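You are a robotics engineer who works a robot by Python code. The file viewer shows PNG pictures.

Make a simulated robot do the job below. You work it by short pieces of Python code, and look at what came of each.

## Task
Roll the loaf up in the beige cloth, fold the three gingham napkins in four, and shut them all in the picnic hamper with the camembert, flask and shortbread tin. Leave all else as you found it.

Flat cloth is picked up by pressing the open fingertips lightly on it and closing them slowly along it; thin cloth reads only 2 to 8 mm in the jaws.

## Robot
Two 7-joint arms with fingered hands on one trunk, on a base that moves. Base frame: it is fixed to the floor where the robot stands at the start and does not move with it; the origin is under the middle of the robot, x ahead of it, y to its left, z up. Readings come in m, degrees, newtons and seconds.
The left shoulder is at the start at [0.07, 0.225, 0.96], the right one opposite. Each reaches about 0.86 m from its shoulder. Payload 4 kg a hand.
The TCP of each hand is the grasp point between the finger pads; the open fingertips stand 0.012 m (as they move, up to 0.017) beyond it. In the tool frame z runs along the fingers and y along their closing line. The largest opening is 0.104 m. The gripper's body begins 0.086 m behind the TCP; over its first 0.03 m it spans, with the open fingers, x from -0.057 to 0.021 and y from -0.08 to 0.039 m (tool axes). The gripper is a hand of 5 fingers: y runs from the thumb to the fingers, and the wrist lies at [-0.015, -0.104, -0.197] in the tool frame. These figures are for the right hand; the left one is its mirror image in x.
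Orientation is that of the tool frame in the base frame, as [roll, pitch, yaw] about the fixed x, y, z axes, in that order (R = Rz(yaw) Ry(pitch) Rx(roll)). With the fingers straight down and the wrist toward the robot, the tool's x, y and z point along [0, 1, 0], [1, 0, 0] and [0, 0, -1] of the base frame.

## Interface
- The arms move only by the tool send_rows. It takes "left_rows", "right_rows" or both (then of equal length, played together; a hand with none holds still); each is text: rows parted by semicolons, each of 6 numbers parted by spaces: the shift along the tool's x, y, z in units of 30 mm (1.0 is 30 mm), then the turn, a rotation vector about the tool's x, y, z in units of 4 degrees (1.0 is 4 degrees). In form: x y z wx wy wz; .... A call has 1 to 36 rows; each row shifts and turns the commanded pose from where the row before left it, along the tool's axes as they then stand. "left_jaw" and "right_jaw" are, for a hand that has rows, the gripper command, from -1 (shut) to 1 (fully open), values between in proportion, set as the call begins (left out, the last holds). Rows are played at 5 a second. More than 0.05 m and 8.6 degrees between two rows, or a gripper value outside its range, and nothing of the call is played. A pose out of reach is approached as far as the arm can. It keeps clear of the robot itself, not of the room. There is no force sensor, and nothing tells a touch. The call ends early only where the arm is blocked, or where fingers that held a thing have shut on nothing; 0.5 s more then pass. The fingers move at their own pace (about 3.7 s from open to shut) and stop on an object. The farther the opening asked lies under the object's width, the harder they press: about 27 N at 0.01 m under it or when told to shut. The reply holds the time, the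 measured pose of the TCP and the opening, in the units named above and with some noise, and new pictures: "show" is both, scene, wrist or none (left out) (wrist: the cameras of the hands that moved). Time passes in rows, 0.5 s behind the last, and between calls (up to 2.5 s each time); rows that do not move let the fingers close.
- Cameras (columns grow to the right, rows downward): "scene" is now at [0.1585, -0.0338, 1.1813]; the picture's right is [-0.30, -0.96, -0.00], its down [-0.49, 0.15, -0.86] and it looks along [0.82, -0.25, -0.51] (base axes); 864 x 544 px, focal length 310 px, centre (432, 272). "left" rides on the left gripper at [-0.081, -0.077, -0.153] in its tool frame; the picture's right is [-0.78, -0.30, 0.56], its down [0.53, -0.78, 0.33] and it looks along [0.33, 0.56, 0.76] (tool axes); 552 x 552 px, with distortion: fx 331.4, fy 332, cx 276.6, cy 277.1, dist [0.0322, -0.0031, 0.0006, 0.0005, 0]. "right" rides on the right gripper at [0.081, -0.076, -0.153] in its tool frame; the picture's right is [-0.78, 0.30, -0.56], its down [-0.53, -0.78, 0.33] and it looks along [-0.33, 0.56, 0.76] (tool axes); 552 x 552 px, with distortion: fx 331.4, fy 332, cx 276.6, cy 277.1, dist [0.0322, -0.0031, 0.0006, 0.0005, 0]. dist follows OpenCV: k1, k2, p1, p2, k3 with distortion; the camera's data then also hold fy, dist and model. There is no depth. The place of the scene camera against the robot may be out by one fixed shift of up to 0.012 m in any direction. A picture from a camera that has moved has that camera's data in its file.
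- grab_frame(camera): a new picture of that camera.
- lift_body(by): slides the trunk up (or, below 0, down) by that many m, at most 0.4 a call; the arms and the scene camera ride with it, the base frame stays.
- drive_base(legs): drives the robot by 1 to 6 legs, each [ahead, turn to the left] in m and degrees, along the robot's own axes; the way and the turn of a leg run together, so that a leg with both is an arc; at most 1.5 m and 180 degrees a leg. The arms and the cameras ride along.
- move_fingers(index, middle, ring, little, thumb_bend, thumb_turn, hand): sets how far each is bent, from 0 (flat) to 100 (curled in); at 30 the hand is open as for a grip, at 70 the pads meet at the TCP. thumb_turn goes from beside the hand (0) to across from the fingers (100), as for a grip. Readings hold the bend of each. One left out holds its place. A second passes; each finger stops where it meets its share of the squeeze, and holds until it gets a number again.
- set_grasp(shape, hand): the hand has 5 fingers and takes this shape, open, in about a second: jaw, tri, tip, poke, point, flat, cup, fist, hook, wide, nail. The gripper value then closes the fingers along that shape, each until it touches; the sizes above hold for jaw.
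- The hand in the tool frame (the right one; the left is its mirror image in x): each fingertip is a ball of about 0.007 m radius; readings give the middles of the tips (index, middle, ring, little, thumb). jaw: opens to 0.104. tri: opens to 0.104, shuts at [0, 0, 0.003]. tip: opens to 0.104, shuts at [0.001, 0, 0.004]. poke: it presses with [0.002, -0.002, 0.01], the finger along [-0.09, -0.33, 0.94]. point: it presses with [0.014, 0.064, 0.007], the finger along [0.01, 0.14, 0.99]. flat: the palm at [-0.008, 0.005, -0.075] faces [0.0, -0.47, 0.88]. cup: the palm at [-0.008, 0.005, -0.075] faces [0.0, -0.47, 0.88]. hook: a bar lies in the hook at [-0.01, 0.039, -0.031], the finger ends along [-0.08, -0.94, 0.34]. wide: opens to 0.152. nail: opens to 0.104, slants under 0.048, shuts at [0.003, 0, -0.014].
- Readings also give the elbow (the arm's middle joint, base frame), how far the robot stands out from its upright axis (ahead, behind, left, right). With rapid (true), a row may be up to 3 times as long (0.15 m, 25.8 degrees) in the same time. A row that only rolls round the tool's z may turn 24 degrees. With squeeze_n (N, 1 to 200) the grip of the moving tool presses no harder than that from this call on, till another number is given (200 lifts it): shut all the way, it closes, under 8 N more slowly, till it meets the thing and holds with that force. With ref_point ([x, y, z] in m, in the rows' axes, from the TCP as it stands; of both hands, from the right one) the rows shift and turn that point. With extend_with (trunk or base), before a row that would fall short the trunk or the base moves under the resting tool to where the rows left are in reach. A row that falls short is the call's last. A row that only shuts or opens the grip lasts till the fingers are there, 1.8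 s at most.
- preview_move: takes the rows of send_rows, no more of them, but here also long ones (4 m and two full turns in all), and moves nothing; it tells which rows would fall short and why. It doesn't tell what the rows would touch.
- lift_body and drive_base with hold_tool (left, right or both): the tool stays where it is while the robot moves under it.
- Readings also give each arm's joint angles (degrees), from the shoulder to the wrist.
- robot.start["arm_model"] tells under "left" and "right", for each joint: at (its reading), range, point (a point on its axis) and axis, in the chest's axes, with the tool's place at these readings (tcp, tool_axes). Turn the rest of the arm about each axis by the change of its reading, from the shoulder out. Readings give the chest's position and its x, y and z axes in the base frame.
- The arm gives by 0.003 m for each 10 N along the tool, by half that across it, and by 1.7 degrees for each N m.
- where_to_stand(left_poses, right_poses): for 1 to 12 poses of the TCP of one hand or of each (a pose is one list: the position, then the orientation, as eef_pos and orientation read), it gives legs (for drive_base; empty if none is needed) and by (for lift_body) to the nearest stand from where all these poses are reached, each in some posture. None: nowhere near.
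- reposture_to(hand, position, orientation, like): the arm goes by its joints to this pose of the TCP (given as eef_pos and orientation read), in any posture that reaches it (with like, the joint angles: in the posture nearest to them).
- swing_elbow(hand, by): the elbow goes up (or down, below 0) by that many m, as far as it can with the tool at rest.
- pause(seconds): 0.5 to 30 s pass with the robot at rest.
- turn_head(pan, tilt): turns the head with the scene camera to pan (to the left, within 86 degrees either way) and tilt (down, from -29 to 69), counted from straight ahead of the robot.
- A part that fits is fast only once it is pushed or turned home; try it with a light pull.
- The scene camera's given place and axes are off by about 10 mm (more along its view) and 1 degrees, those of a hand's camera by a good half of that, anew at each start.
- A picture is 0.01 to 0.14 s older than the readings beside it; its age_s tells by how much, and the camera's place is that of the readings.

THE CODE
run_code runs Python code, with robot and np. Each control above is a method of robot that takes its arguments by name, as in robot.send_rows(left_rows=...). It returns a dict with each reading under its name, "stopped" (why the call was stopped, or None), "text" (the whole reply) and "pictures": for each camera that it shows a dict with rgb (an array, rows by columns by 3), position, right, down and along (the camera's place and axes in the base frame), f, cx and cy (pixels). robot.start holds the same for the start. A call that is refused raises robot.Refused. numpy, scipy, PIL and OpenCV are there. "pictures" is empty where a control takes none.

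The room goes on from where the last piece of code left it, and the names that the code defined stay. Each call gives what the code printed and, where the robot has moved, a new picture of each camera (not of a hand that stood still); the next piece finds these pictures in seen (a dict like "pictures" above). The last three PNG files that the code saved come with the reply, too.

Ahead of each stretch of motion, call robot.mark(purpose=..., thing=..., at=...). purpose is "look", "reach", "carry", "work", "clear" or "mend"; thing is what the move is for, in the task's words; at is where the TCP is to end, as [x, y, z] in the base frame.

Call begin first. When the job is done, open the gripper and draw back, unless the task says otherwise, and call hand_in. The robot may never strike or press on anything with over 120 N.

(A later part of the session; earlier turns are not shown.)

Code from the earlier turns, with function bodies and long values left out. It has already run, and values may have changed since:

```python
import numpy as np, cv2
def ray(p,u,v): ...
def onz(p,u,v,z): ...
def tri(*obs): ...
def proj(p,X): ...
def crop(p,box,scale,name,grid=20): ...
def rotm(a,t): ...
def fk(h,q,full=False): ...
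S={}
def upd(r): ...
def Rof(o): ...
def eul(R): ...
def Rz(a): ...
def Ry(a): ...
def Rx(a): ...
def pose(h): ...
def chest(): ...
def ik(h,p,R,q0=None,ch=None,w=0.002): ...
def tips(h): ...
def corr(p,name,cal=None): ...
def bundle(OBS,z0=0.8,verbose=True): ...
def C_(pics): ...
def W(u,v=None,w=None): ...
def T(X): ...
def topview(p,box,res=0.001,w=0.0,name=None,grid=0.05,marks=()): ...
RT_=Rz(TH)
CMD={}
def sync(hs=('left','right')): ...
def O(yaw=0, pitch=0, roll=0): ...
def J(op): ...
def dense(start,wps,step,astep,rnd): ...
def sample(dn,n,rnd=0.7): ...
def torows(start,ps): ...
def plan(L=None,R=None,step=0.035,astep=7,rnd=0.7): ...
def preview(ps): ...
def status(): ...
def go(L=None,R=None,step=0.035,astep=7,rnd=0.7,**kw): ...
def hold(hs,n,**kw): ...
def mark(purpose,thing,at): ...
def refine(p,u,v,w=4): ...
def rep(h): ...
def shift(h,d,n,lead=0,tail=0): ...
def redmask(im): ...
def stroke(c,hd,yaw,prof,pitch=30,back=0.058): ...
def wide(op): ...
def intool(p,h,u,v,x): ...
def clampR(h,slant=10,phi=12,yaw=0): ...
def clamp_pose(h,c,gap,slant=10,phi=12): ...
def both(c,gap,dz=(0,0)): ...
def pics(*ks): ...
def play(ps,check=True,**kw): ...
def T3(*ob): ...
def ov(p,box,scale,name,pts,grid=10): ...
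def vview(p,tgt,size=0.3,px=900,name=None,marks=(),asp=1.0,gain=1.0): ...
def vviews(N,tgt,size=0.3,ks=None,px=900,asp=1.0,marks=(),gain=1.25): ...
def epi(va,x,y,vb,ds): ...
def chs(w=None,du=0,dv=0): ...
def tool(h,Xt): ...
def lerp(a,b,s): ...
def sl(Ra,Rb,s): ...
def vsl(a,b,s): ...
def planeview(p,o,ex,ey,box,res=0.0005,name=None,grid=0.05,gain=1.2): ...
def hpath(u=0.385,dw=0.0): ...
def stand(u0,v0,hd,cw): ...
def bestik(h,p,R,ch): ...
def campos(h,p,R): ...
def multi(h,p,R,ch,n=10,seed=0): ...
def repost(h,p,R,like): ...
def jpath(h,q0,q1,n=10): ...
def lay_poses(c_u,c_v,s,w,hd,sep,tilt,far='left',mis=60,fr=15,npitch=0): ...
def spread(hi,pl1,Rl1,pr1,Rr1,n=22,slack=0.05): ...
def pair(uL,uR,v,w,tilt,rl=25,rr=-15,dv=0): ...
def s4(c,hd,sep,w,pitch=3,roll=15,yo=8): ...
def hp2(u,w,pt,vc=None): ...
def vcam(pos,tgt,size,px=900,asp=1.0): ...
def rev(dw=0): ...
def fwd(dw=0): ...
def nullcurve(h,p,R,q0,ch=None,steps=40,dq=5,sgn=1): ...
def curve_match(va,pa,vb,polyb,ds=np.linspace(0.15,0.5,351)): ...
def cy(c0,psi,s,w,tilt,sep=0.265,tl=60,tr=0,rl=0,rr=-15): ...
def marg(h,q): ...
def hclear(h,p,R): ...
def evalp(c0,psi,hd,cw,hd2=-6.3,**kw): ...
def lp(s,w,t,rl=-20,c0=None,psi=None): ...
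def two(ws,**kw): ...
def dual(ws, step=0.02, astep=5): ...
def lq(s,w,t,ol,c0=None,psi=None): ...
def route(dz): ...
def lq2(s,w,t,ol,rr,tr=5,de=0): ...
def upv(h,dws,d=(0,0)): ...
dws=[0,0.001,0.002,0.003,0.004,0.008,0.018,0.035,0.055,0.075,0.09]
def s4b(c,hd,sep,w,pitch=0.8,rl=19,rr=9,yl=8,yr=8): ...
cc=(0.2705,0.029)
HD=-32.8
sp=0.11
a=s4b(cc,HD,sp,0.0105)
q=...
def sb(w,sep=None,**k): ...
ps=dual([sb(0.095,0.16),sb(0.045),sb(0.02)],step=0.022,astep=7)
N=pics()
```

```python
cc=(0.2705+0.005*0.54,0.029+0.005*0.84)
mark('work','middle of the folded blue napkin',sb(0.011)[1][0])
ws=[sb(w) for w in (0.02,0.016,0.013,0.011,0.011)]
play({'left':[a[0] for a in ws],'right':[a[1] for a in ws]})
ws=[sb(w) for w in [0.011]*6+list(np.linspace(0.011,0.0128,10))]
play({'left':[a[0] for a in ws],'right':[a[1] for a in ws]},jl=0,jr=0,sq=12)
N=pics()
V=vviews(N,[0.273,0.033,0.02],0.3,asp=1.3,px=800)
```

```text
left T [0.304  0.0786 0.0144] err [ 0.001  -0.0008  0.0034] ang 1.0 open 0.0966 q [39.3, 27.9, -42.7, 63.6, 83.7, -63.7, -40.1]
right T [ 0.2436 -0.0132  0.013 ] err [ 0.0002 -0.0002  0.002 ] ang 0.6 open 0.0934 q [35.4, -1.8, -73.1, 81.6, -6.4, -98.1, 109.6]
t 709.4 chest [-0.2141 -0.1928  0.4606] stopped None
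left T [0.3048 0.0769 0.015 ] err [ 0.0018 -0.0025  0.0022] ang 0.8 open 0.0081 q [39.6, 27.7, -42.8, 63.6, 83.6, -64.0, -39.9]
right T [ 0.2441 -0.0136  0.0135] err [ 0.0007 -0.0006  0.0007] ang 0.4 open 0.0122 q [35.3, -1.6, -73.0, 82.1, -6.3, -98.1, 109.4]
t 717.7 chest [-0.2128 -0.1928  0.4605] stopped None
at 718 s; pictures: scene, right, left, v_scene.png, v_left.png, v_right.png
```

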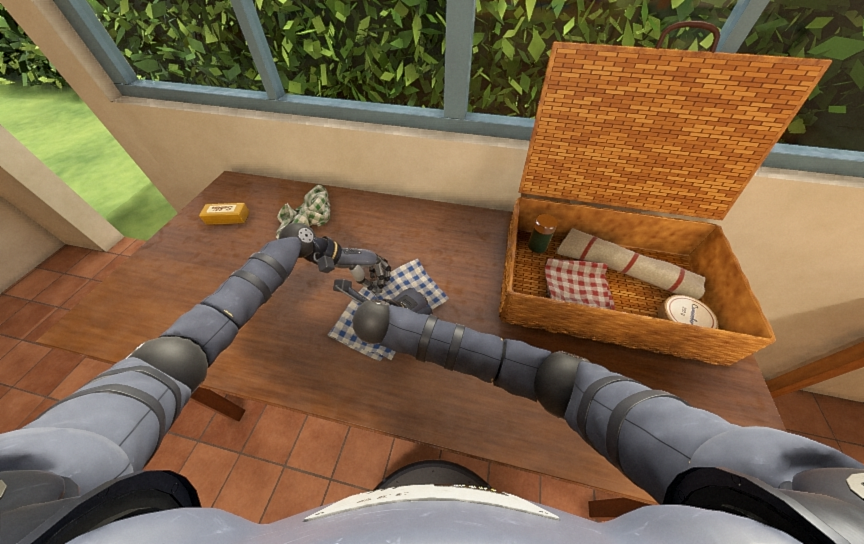

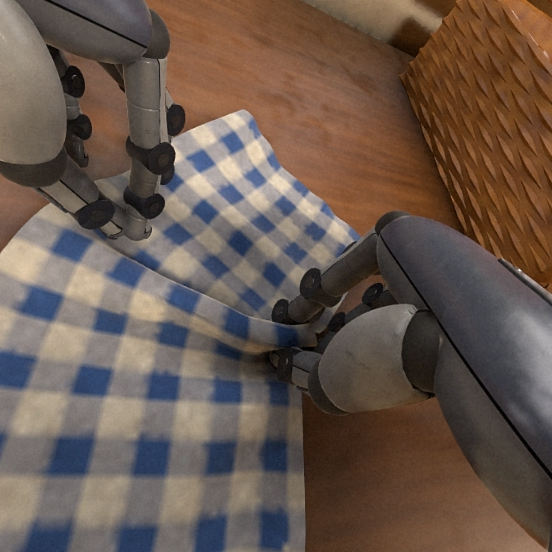

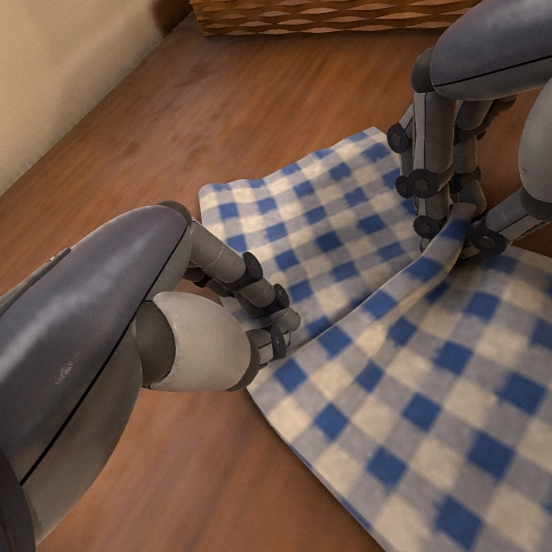

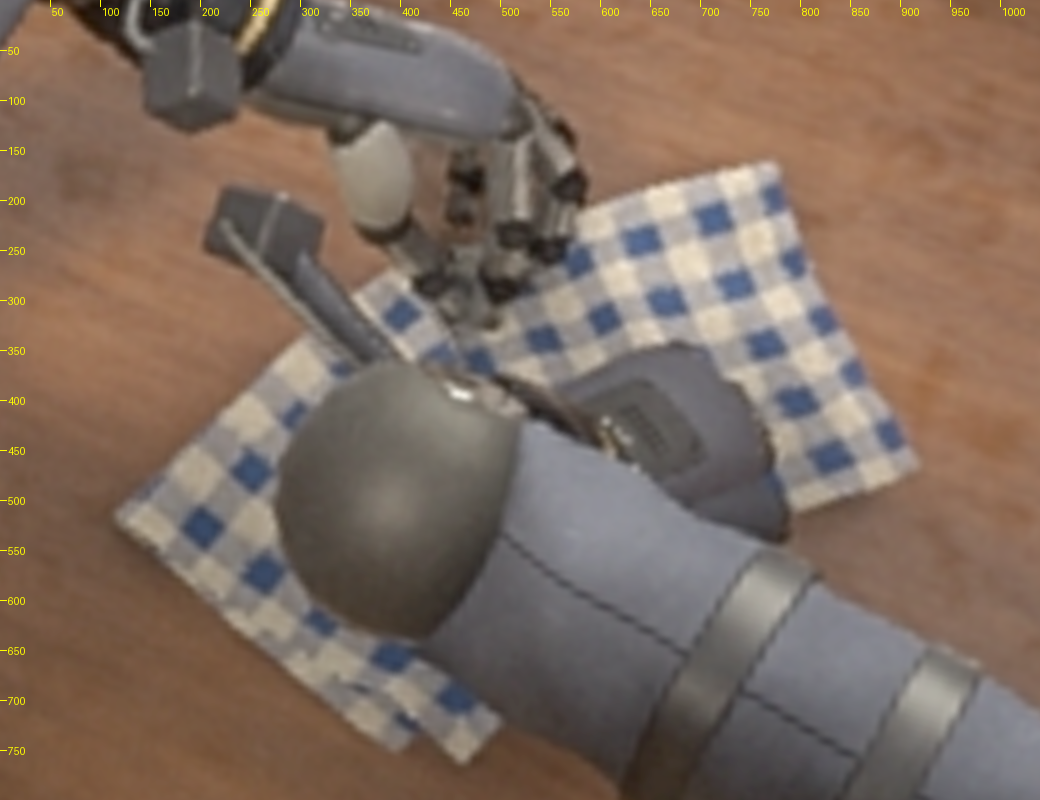

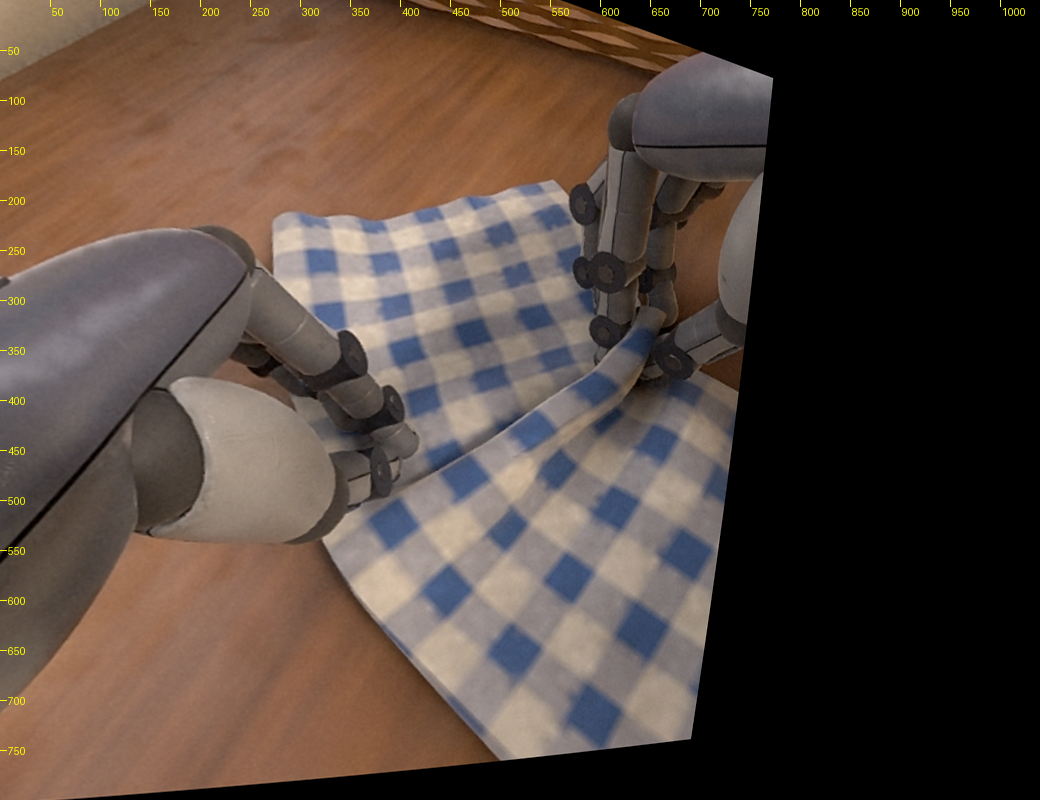

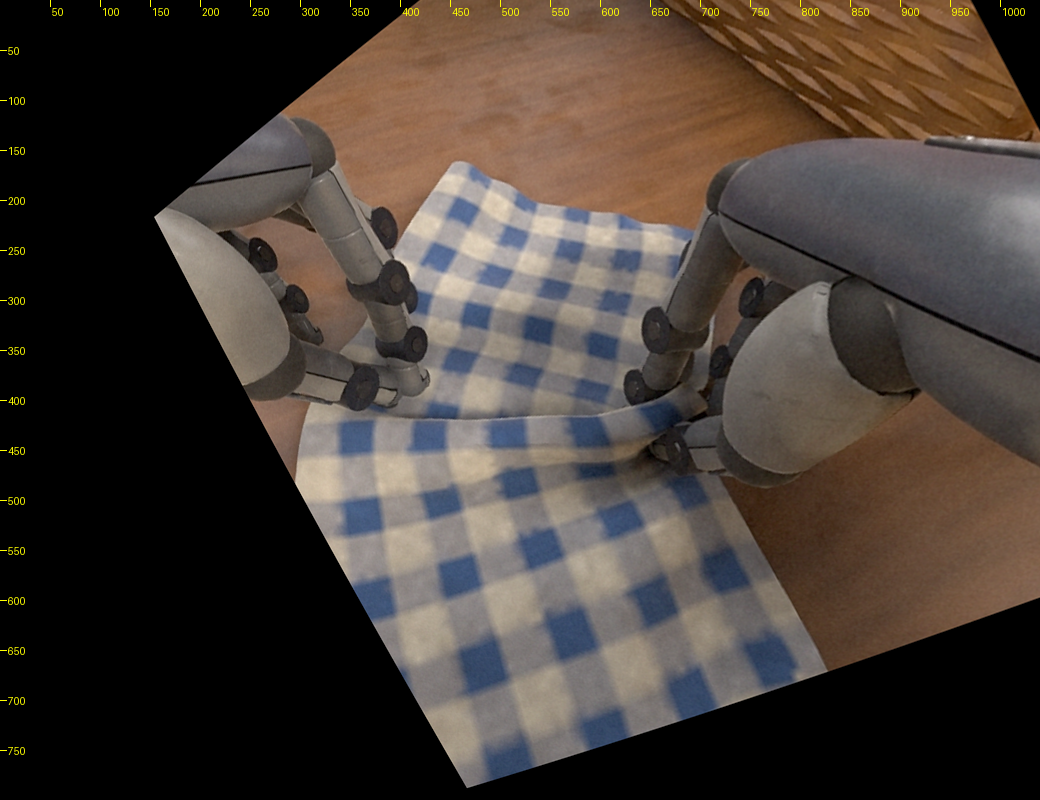

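```python
N=pics()
topview(N['scene'],(0.05,0.5,-0.2,0.25),0.0005,w=0.004,name='top.png')
V=vviews(N,[0.244,-0.02,0.015],0.1,asp=1.3,px=700,ks=['left','right'])
print(T(tips('left')).round(4));print(T(tips('right')).round(4))
```

```text
[[0.3058 0.0675 0.0133]
 [0.3322 0.0661 0.0091]
 [0.3586 0.0638 0.0085]
 [0.345  0.1002 0.0129]
 [0.3067 0.0778 0.0135]]
[[ 0.2502 -0.0059  0.011 ]
 [ 0.2624 -0.0331  0.0092]
 [ 0.2415 -0.0408  0.0091]
 [ 0.2623 -0.0714  0.0185]
 [ 0.2368 -0.013   0.0106]]
at 720 s; pictures: top.png, v_left.png, v_right.png
```

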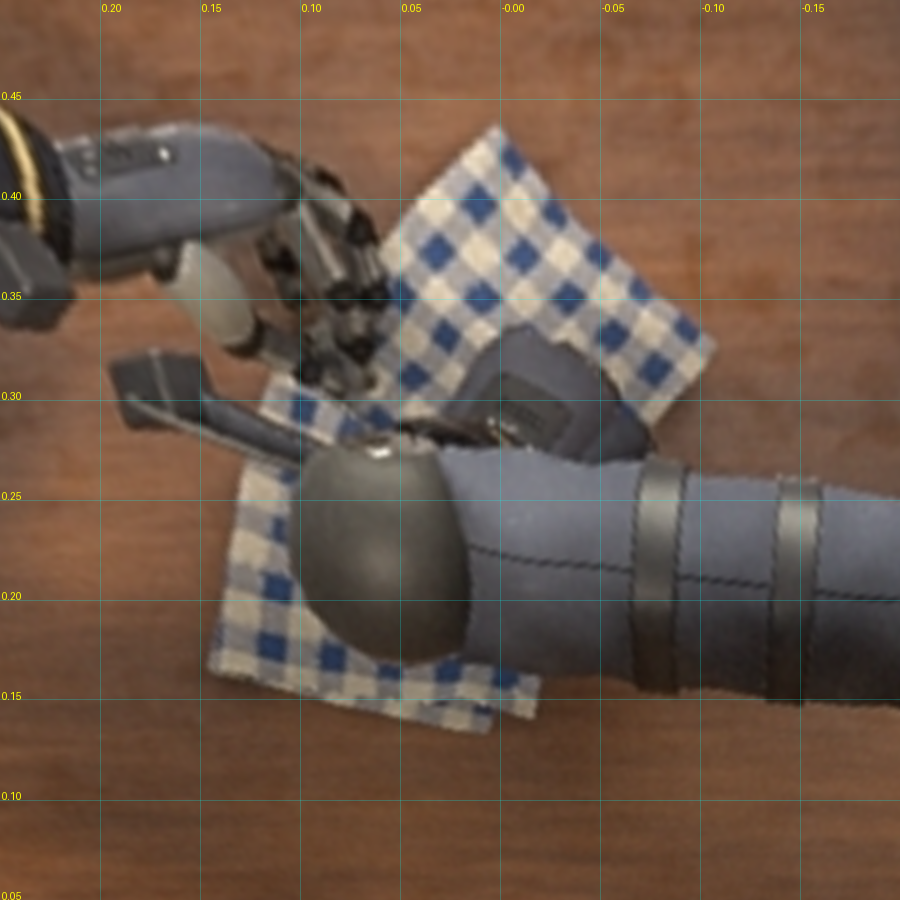

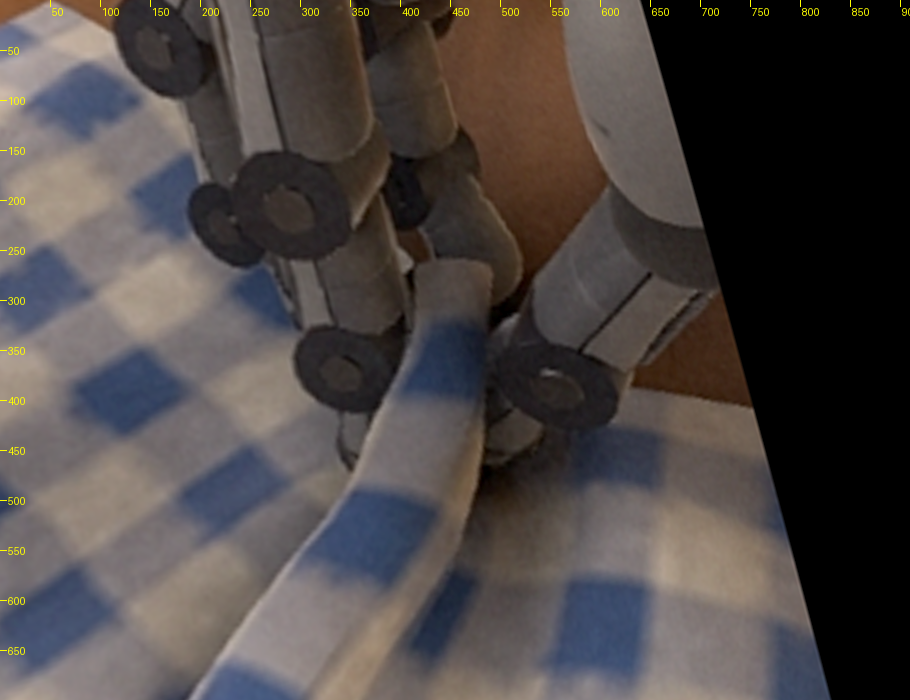

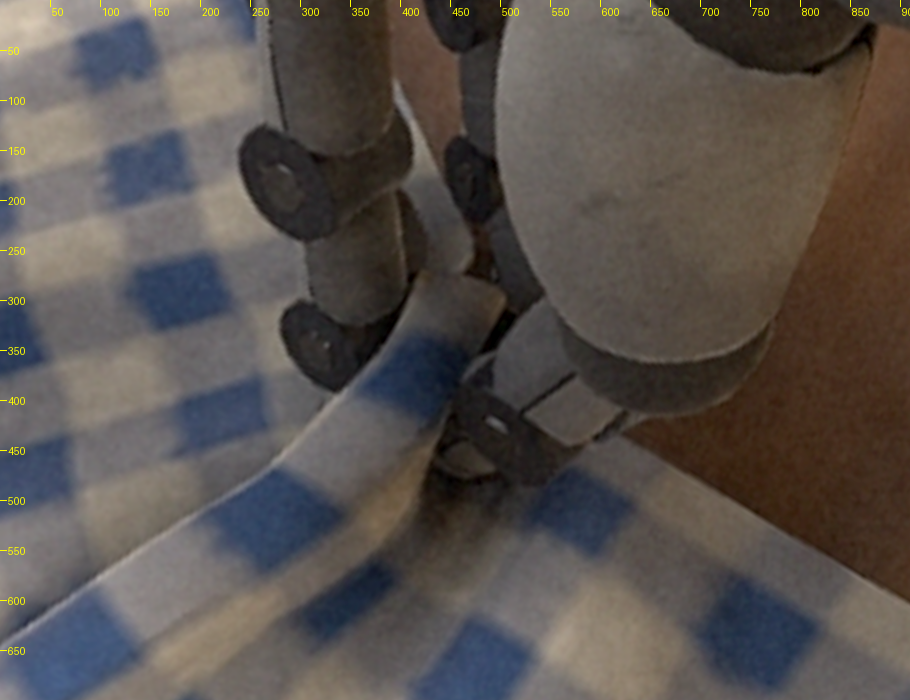

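```python
def Lp(w,rl=12.5,pt=2.0): return s4b(cc,HD,sp,w,pitch=pt,rl=rl,yl=6)[0]
def Rp(w,rr): return s4b(cc,HD,sp,w,rr=rr)[1]
print(np.linalg.norm(campos('left',*Lp(0.012))-campos('right',*Rp(0.017,18))))
mark('mend','middle of the folded blue napkin',Lp(0.012)[0])
Ls=[Lp(0.02,18,1),Lp(0.028,17,1.3),Lp(0.03,15.5,1.6),Lp(0.03,14)]+[Lp(0.03)]*9+[Lp(0.025),Lp(0.02),Lp(0.02)]
Rs=[Rp(0.014,12.5),Rp(0.015,14.5),Rp(0.016,16.5)]+[Rp(0.017,18)]*13
play({'left':Ls[:2],'right':Rs[:2]},quiet=True)
play({'left':Ls[2:],'right':Rs[2:]},jl=0.095)
print(T(tips('left')).round(4));print(T(tips('right')).round(4))
N=pics()
V=vviews(N,[0.29,0.06,0.01],0.25,asp=1.3,px=800)
```

```text
0.05566394568155975
left T [0.3033 0.0781 0.0191] err [ 0.0003 -0.0014 -0.0009] ang 0.4 open 0.0943 q [37.5, 31.4, -45.1, 72.7, 78.2, -57.9, -33.6]
right T [ 0.2439 -0.0142  0.0165] err [ 0.0005 -0.0011 -0.0005] ang 0.5 open 0.0081 q [32.9, 2.0, -73.2, 87.3, -9.6, -93.9, 113.9]
t 725.0 chest [-0.2123 -0.1924  0.4611] stopped None
[[0.341  0.0391 0.0194]
 [0.3517 0.0514 0.0154]
 [0.3634 0.0652 0.0148]
 [0.3712 0.0803 0.0268]
 [0.26   0.1111 0.0142]]
[[ 0.2477 -0.0066  0.0169]
 [ 0.2609 -0.0324  0.0107]
 [ 0.2392 -0.041   0.008 ]
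 [ 0.2619 -0.0722  0.0158]
 [ 0.2377 -0.0162  0.0138]]
at 725 s; pictures: scene, right, left, v_scene.png, v_left.png, v_right.png
```

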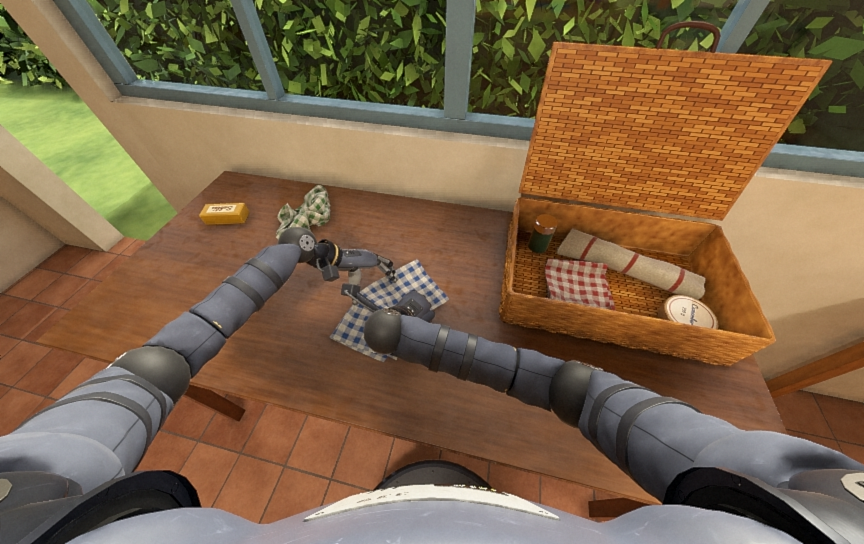

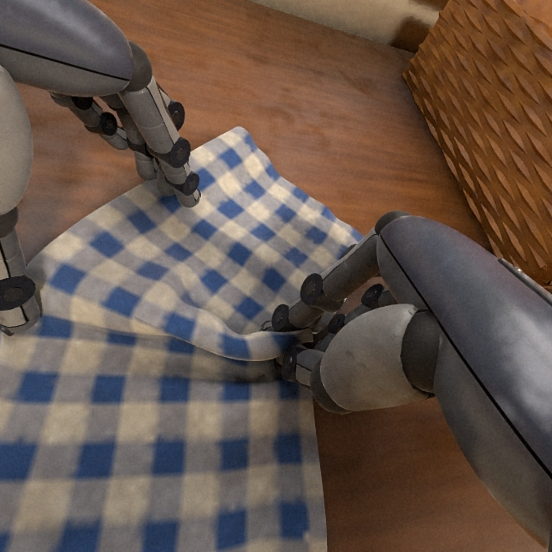

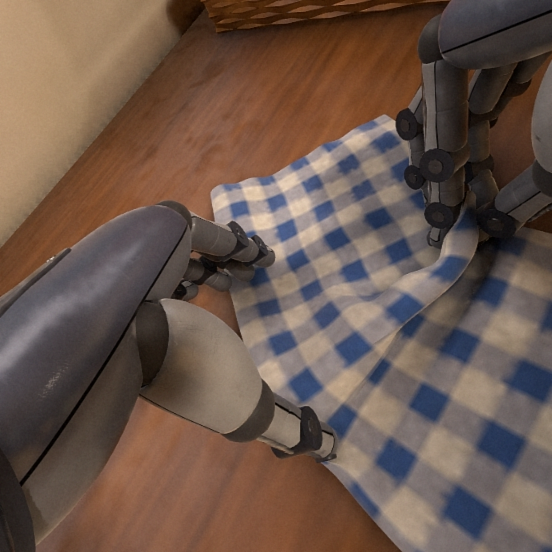

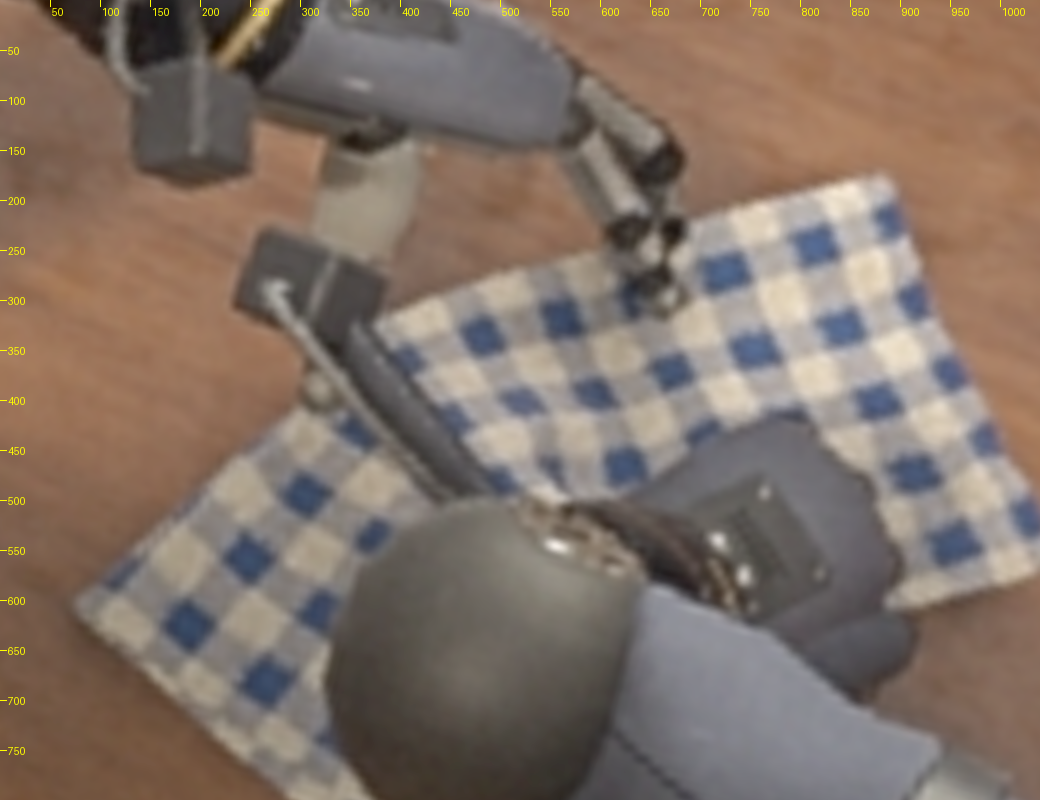

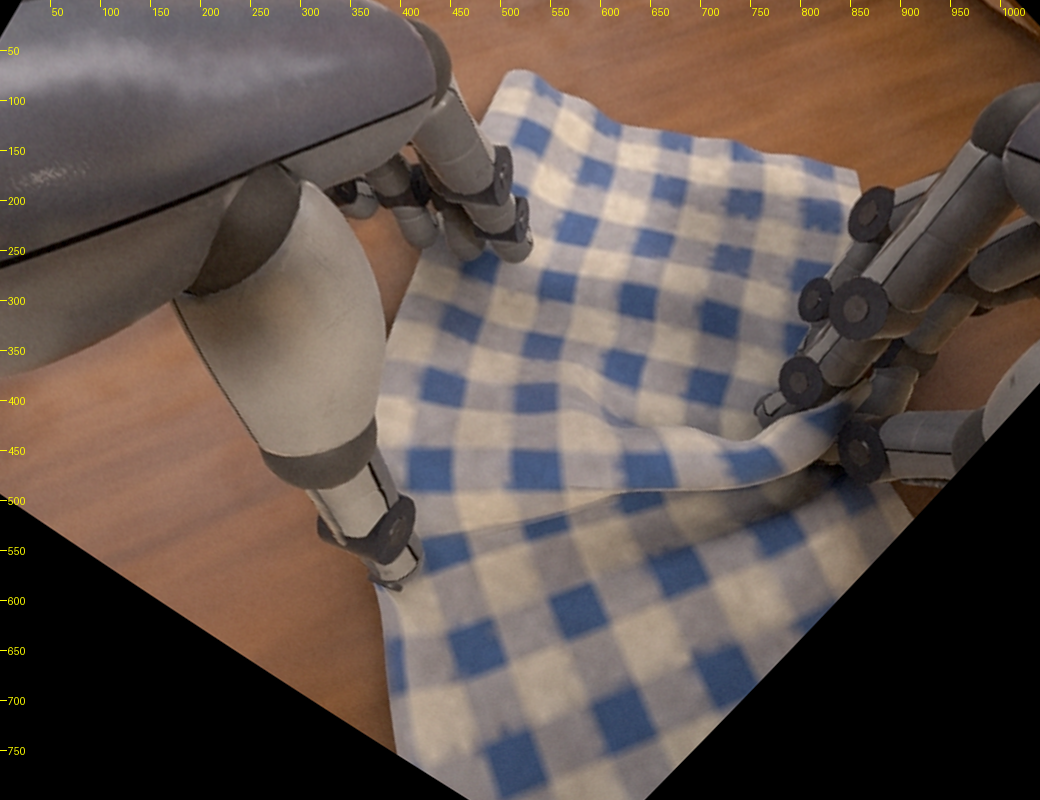

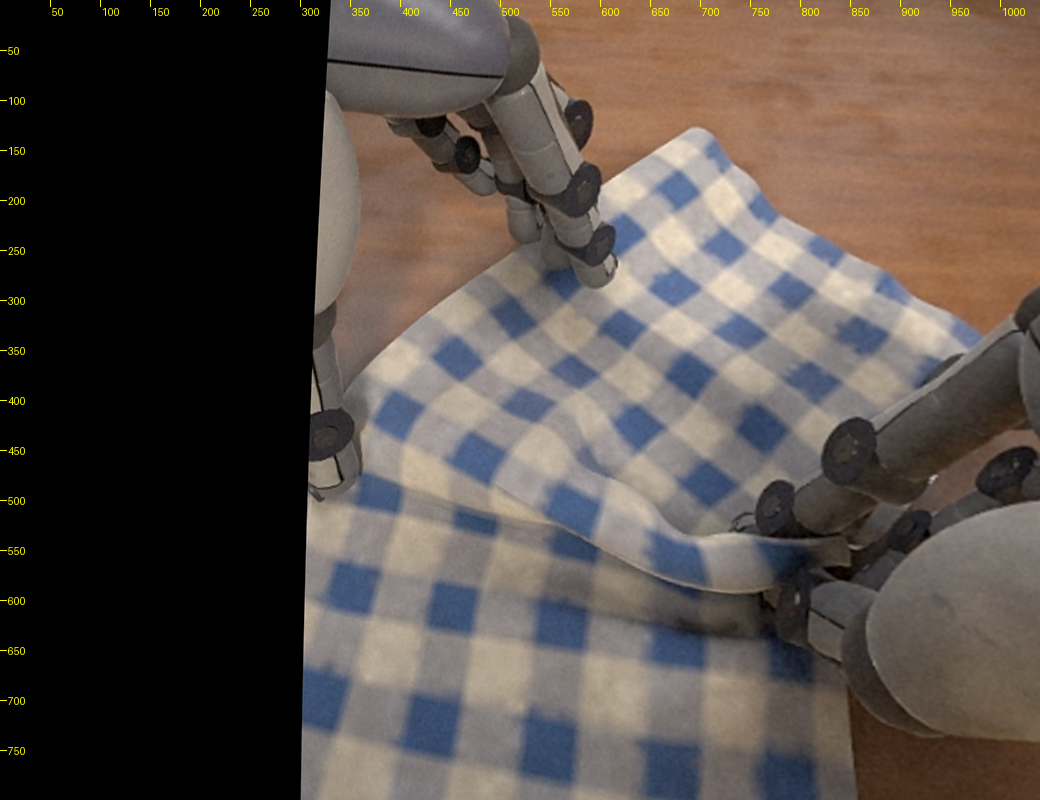

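```python
off=RT_@(-0.007*np.array([0.54,0.84,0])-0.003*np.array([0.84,-0.54,0]))
def Lo(w): p,R=Lp(w);return (p+off,R)
print(np.linalg.norm(campos('left',*Lo(0.012))-campos('right',*CMD['right'])))
mark('work','middle of the folded blue napkin',Lo(0.012)[0])
play({'left':[Lo(w) for w in (0.02,0.016,0.013,0.012)]})
play({'left':[Lo(w) for w in [0.012]*8+list(np.linspace(0.012,0.0135,8))]},jl=0,sq=18)
print(T(tips('left')).round(4))
N=pics()
V=vviews(N,[0.28,0.04,0.01],0.28,asp=1.3,px=800)
```

```text
0.04919295592723893
left T [0.2973 0.0735 0.0128] err [ 0.0007 -0.0017  0.0008] ang 0.4 open 0.0934 q [36.3, 31.5, -45.3, 73.6, 77.7, -57.0, -33.3]
right T [ 0.2437 -0.0142  0.0166] err [ 0.0002 -0.0012 -0.0004] ang 0.5 open 0.0081 q [32.9, 2.0, -73.2, 87.2, -9.6, -93.8, 113.9]
t 726.2 chest [-0.2127 -0.1925  0.4612] stopped None
left T [0.2981 0.0738 0.0152] err [ 0.0014 -0.0013  0.0017] ang 0.4 open 0.0 q [36.4, 31.7, -45.2, 73.9, 77.7, -57.1, -33.2]
right T [ 0.2436 -0.0144  0.0166] err [ 0.0002 -0.0014 -0.0004] ang 0.5 open 0.0078 q [32.9, 2.0, -73.2, 87.3, -9.6, -93.8, 113.9]
t 733.3 chest [-0.2127 -0.1927  0.4611] stopped None
[[0.2943 0.0669 0.0136]
 [0.307  0.0782 0.0094]
 [0.3156 0.094  0.0093]
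 [0.3263 0.1072 0.0176]
 [0.2867 0.0795 0.0115]]
at 733 s; pictures: scene, left, v_scene.png, v_left.png, v_right.png
```

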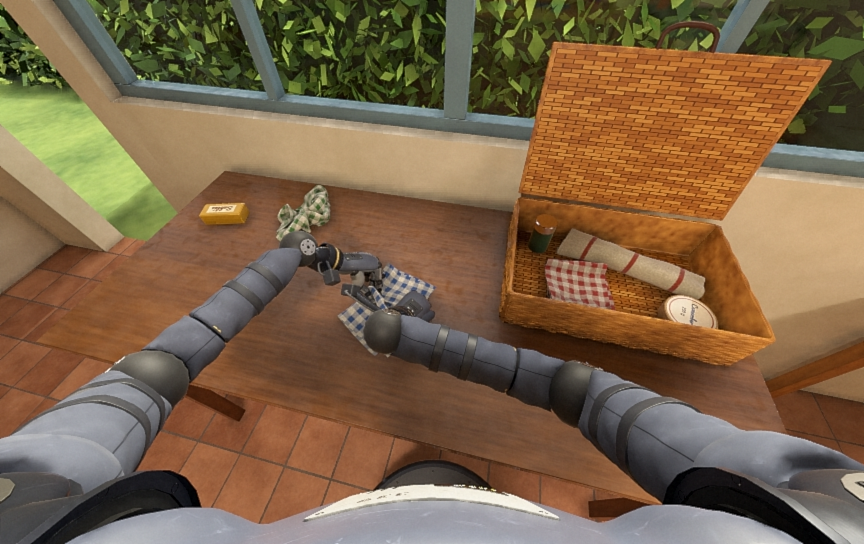

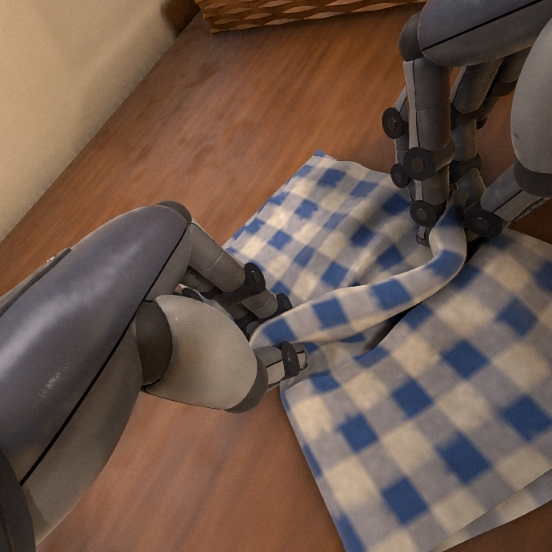

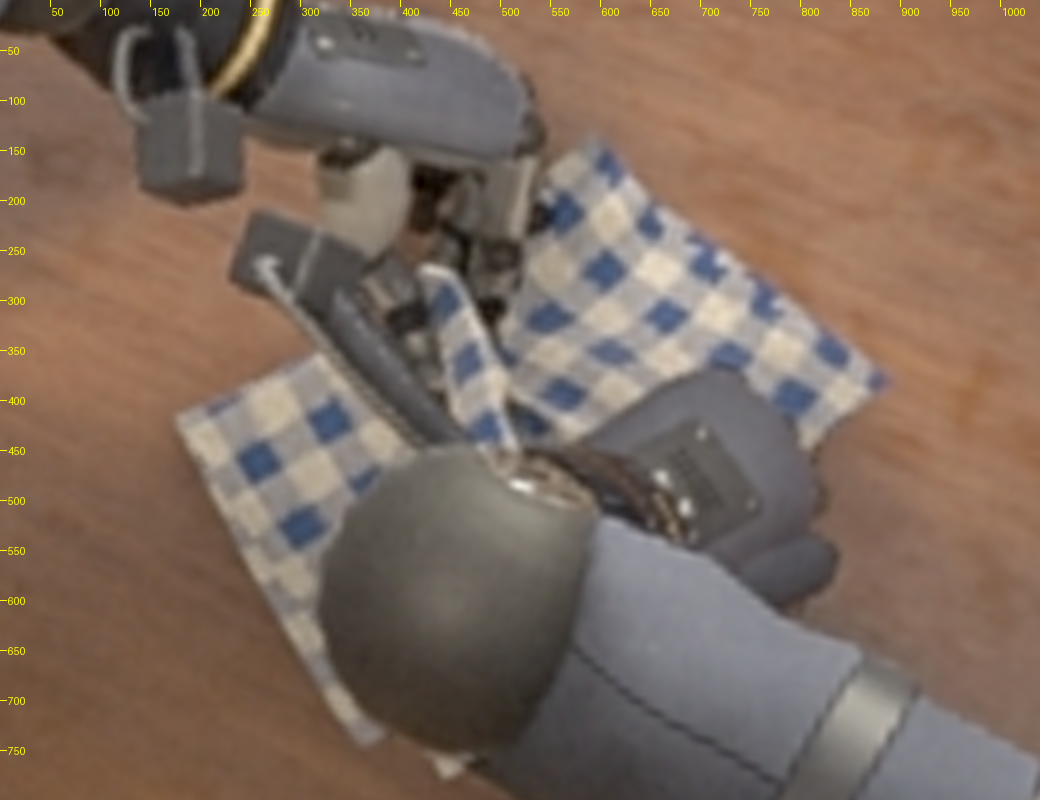

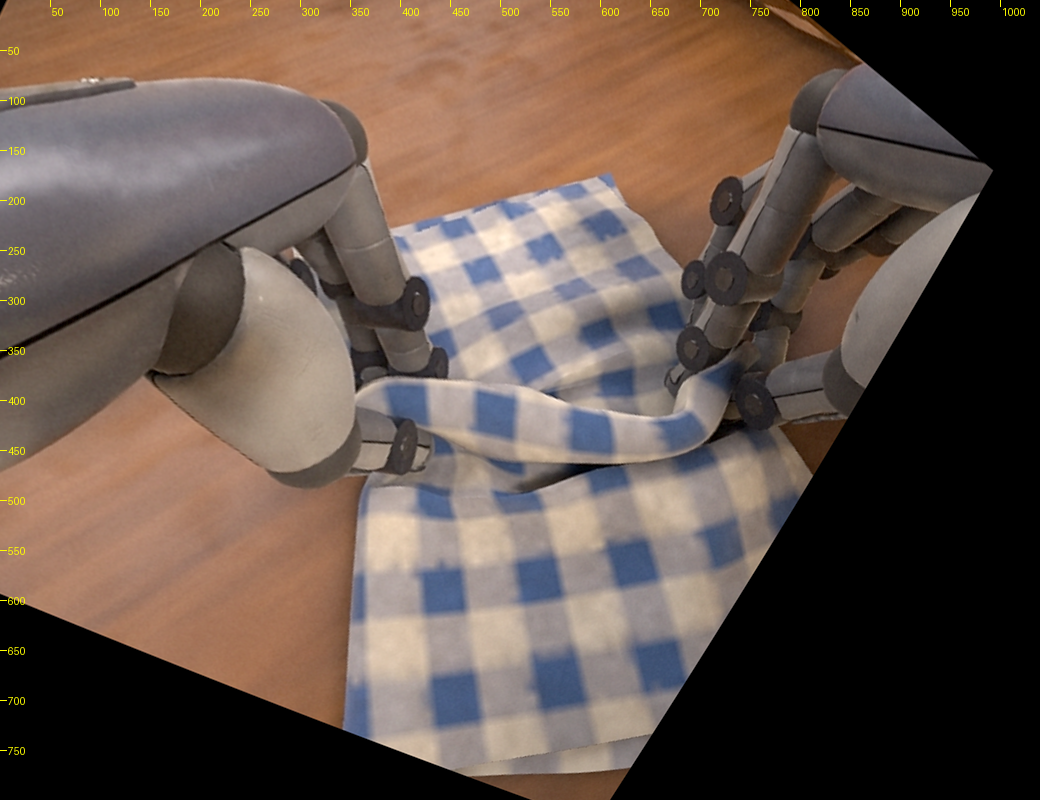

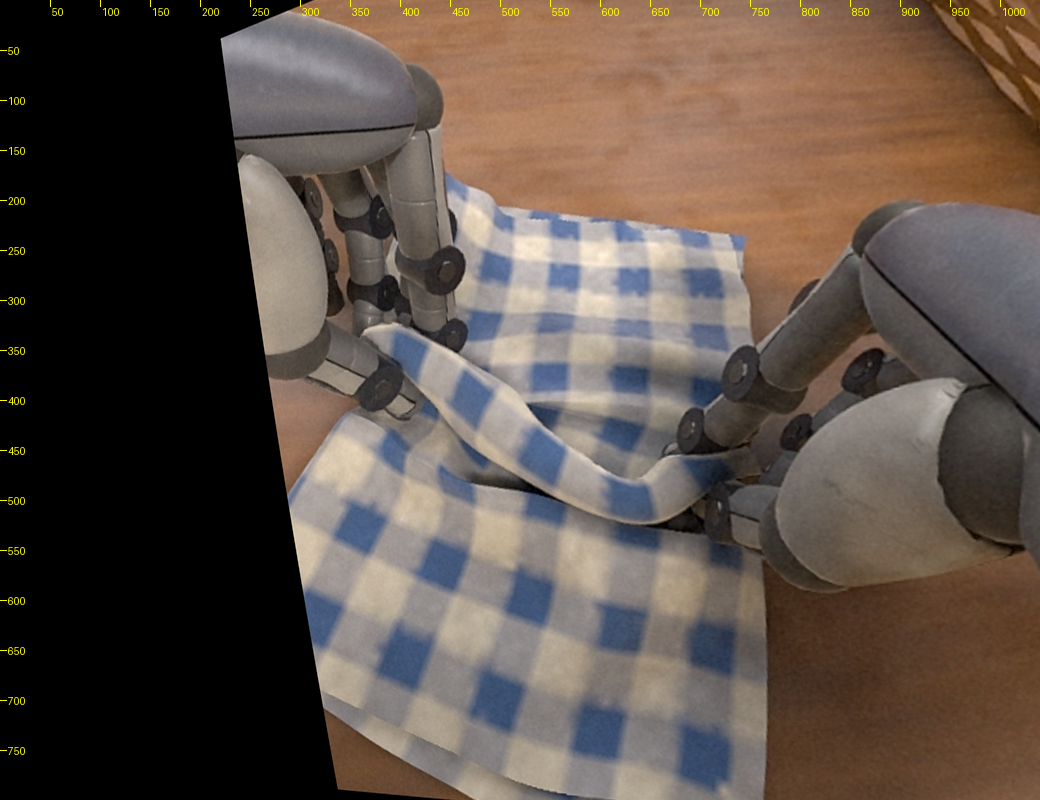

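```python
sp=0.112
c2=(0.270,0.030)
ws=[s4(c2,HD,0.108,0.05,1,16),s4(c2,-25,sp,0.14,0,17),s4((0.28,0.0),-5,sp,0.24,0,17),s4((0.29,-0.02),10,sp,0.29,0,17)]
ps=dual(ws,step=0.016,astep=5)
print(len(ps['left']),min(np.linalg.norm(campos('left',*a)-campos('right',*b)) for a,b in zip(ps['left'],ps['right'])))
mark('work','blue gingham napkin',ws[-1][1][0])
play(ps,sq=15)
N=pics()
V=vviews(N,[0.29,-0.02,0.21],0.25,asp=1.2,px=800)
```

```text
20 0.052087408006750685
left T [0.2799 0.0358 0.2894] err [-0.0004  0.0006 -0.0006] ang 0.5 open 0.0 q [53.0, 38.6, -40.7, 116.0, 54.7, -84.8, 49.9]
right T [ 0.3005 -0.0752  0.2898] err [ 0.0007 -0.     -0.0002] ang 0.4 open 0.009 q [58.0, 21.4, -50.0, 113.5, 39.8, -94.6, 65.5]
t 737.9 chest [-0.2122 -0.1922  0.4615] stopped None
at 738 s; pictures: scene, right, left, v_scene.png, v_left.png, v_right.png
```

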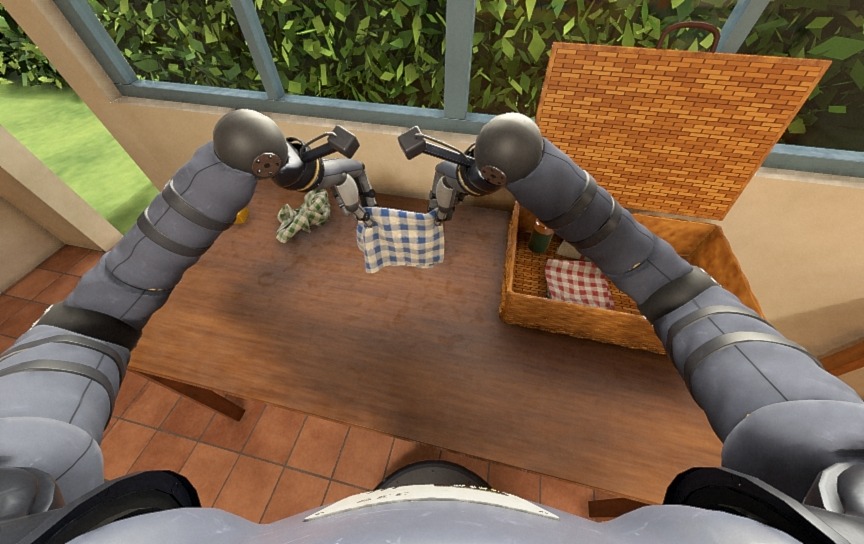

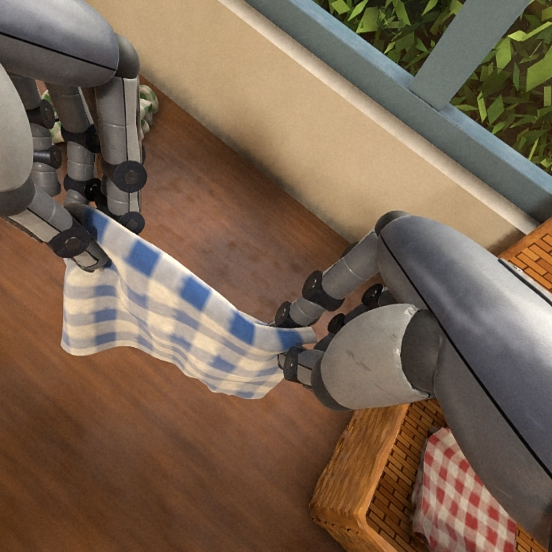

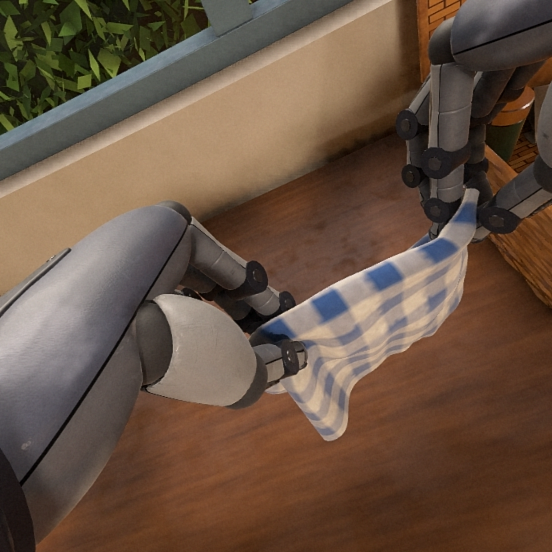

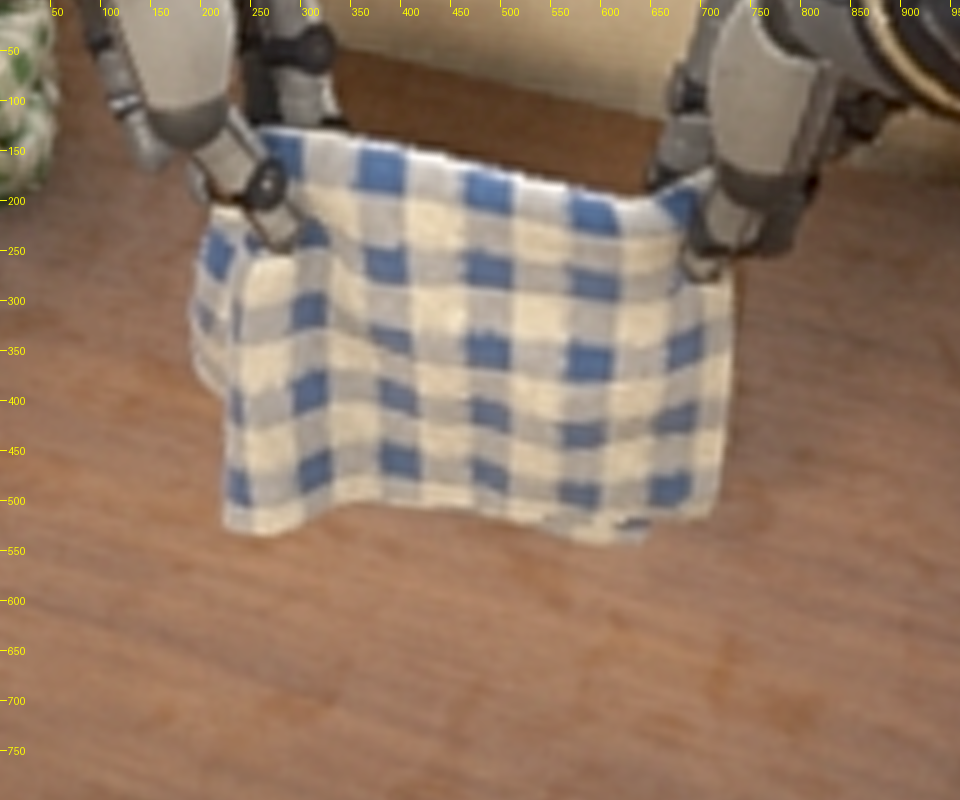

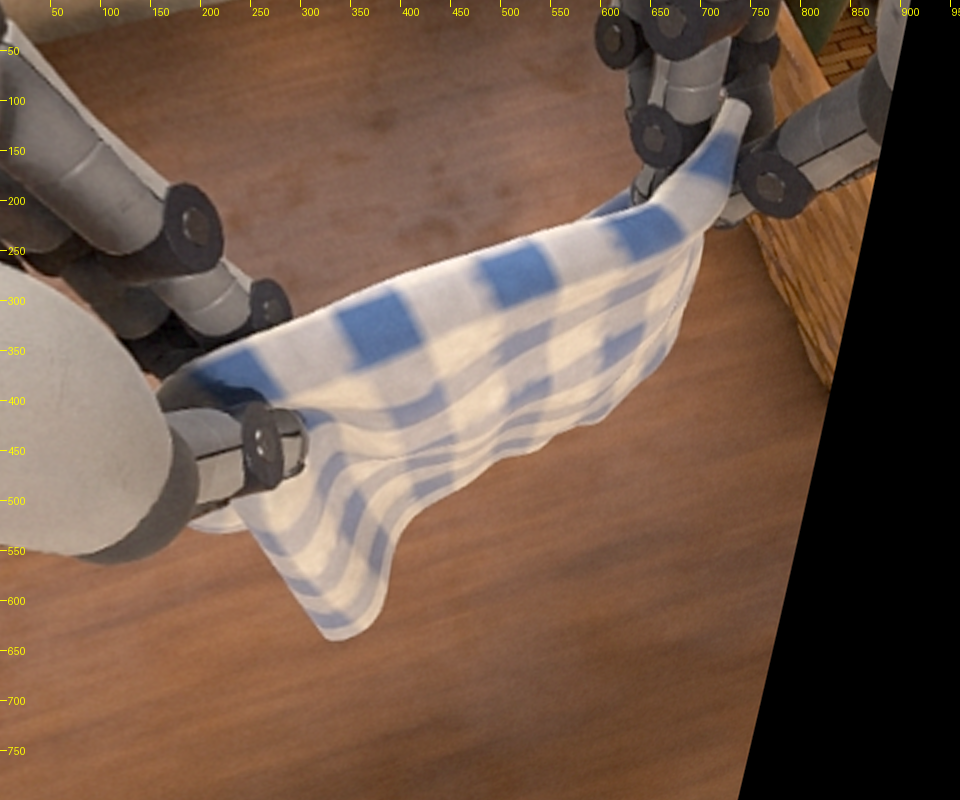

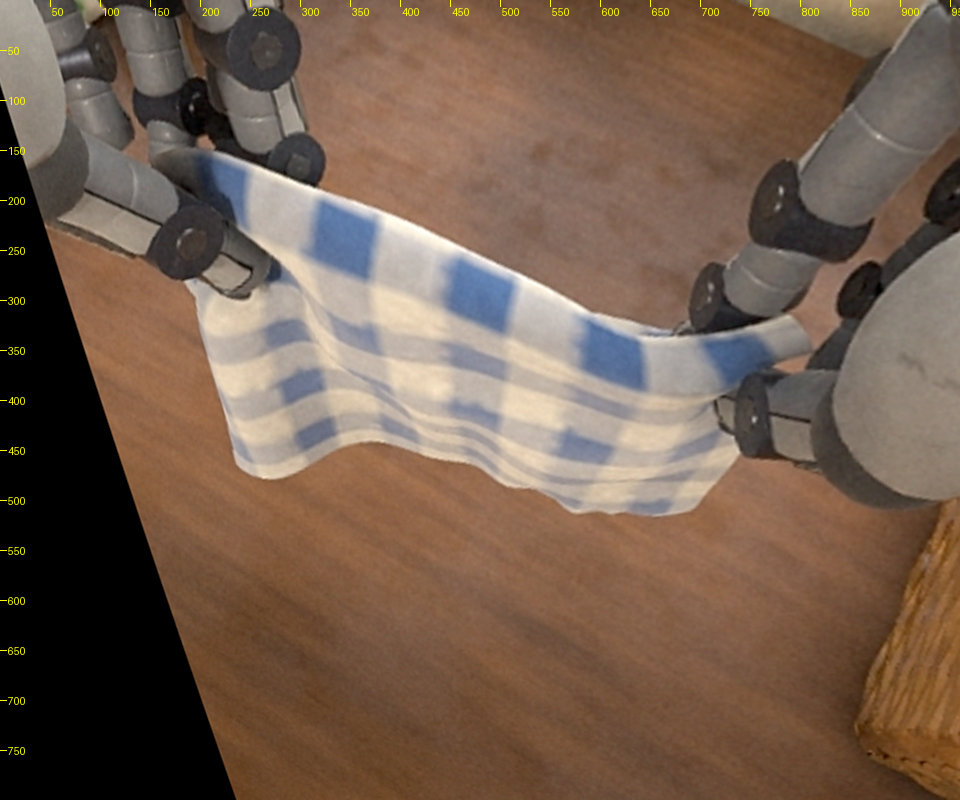

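```python
mark('carry','blue gingham napkin',hp2(0.467,0.056,-15)[1][0])
r=robot.drive_base(legs=[[0,-19.7]]);upd(r);sync()
c,C=chest();print('heading',np.degrees(np.arctan2(*(C[:,0]@RT_)[[1,0]])));status()
ps=dual([hp2(0.34,0.29,0)],step=0.022)
play(ps)
N=pics()
topview(N['scene'],(0.25,0.68,-0.78,-0.2),0.0006,w=0.012,name='top.png')
V=vviews(N,[0.35,-0.415,0.15],0.35,asp=1.2,px=800,ks=['left','right'])
```

```text
heading -6.333931884720009
left T [ 0.3279 -0.1449  0.2895] err [0. 0. 0.] ang 0.0 open 0.0 q [53.0, 38.6, -40.7, 116.0, 54.7, -84.7, 49.8]
right T [ 0.3098 -0.2557  0.2896] err [0. 0. 0.] ang 0.0 open 0.009 q [57.9, 21.4, -50.0, 113.6, 39.8, -94.7, 65.6]
t 740.2 chest [-0.2121 -0.1933  0.4615] stopped None
left T [ 0.3397 -0.3596  0.2895] err [-0.0003 -0.0006 -0.0005] ang 0.3 open 0.0 q [64.7, 3.8, -56.9, 92.9, 32.4, -91.5, 69.7]
right T [ 0.3393 -0.4719  0.2901] err [-0.0007 -0.0009  0.0001] ang 0.2 open 0.009 q [51.3, 46.5, -32.4, 102.1, 66.7, -79.7, 27.6]
t 743.0 chest [-0.2122 -0.1938  0.4613] stopped None
at 744 s; pictures: scene, right, left, top.png, v_left.png, v_right.png
```

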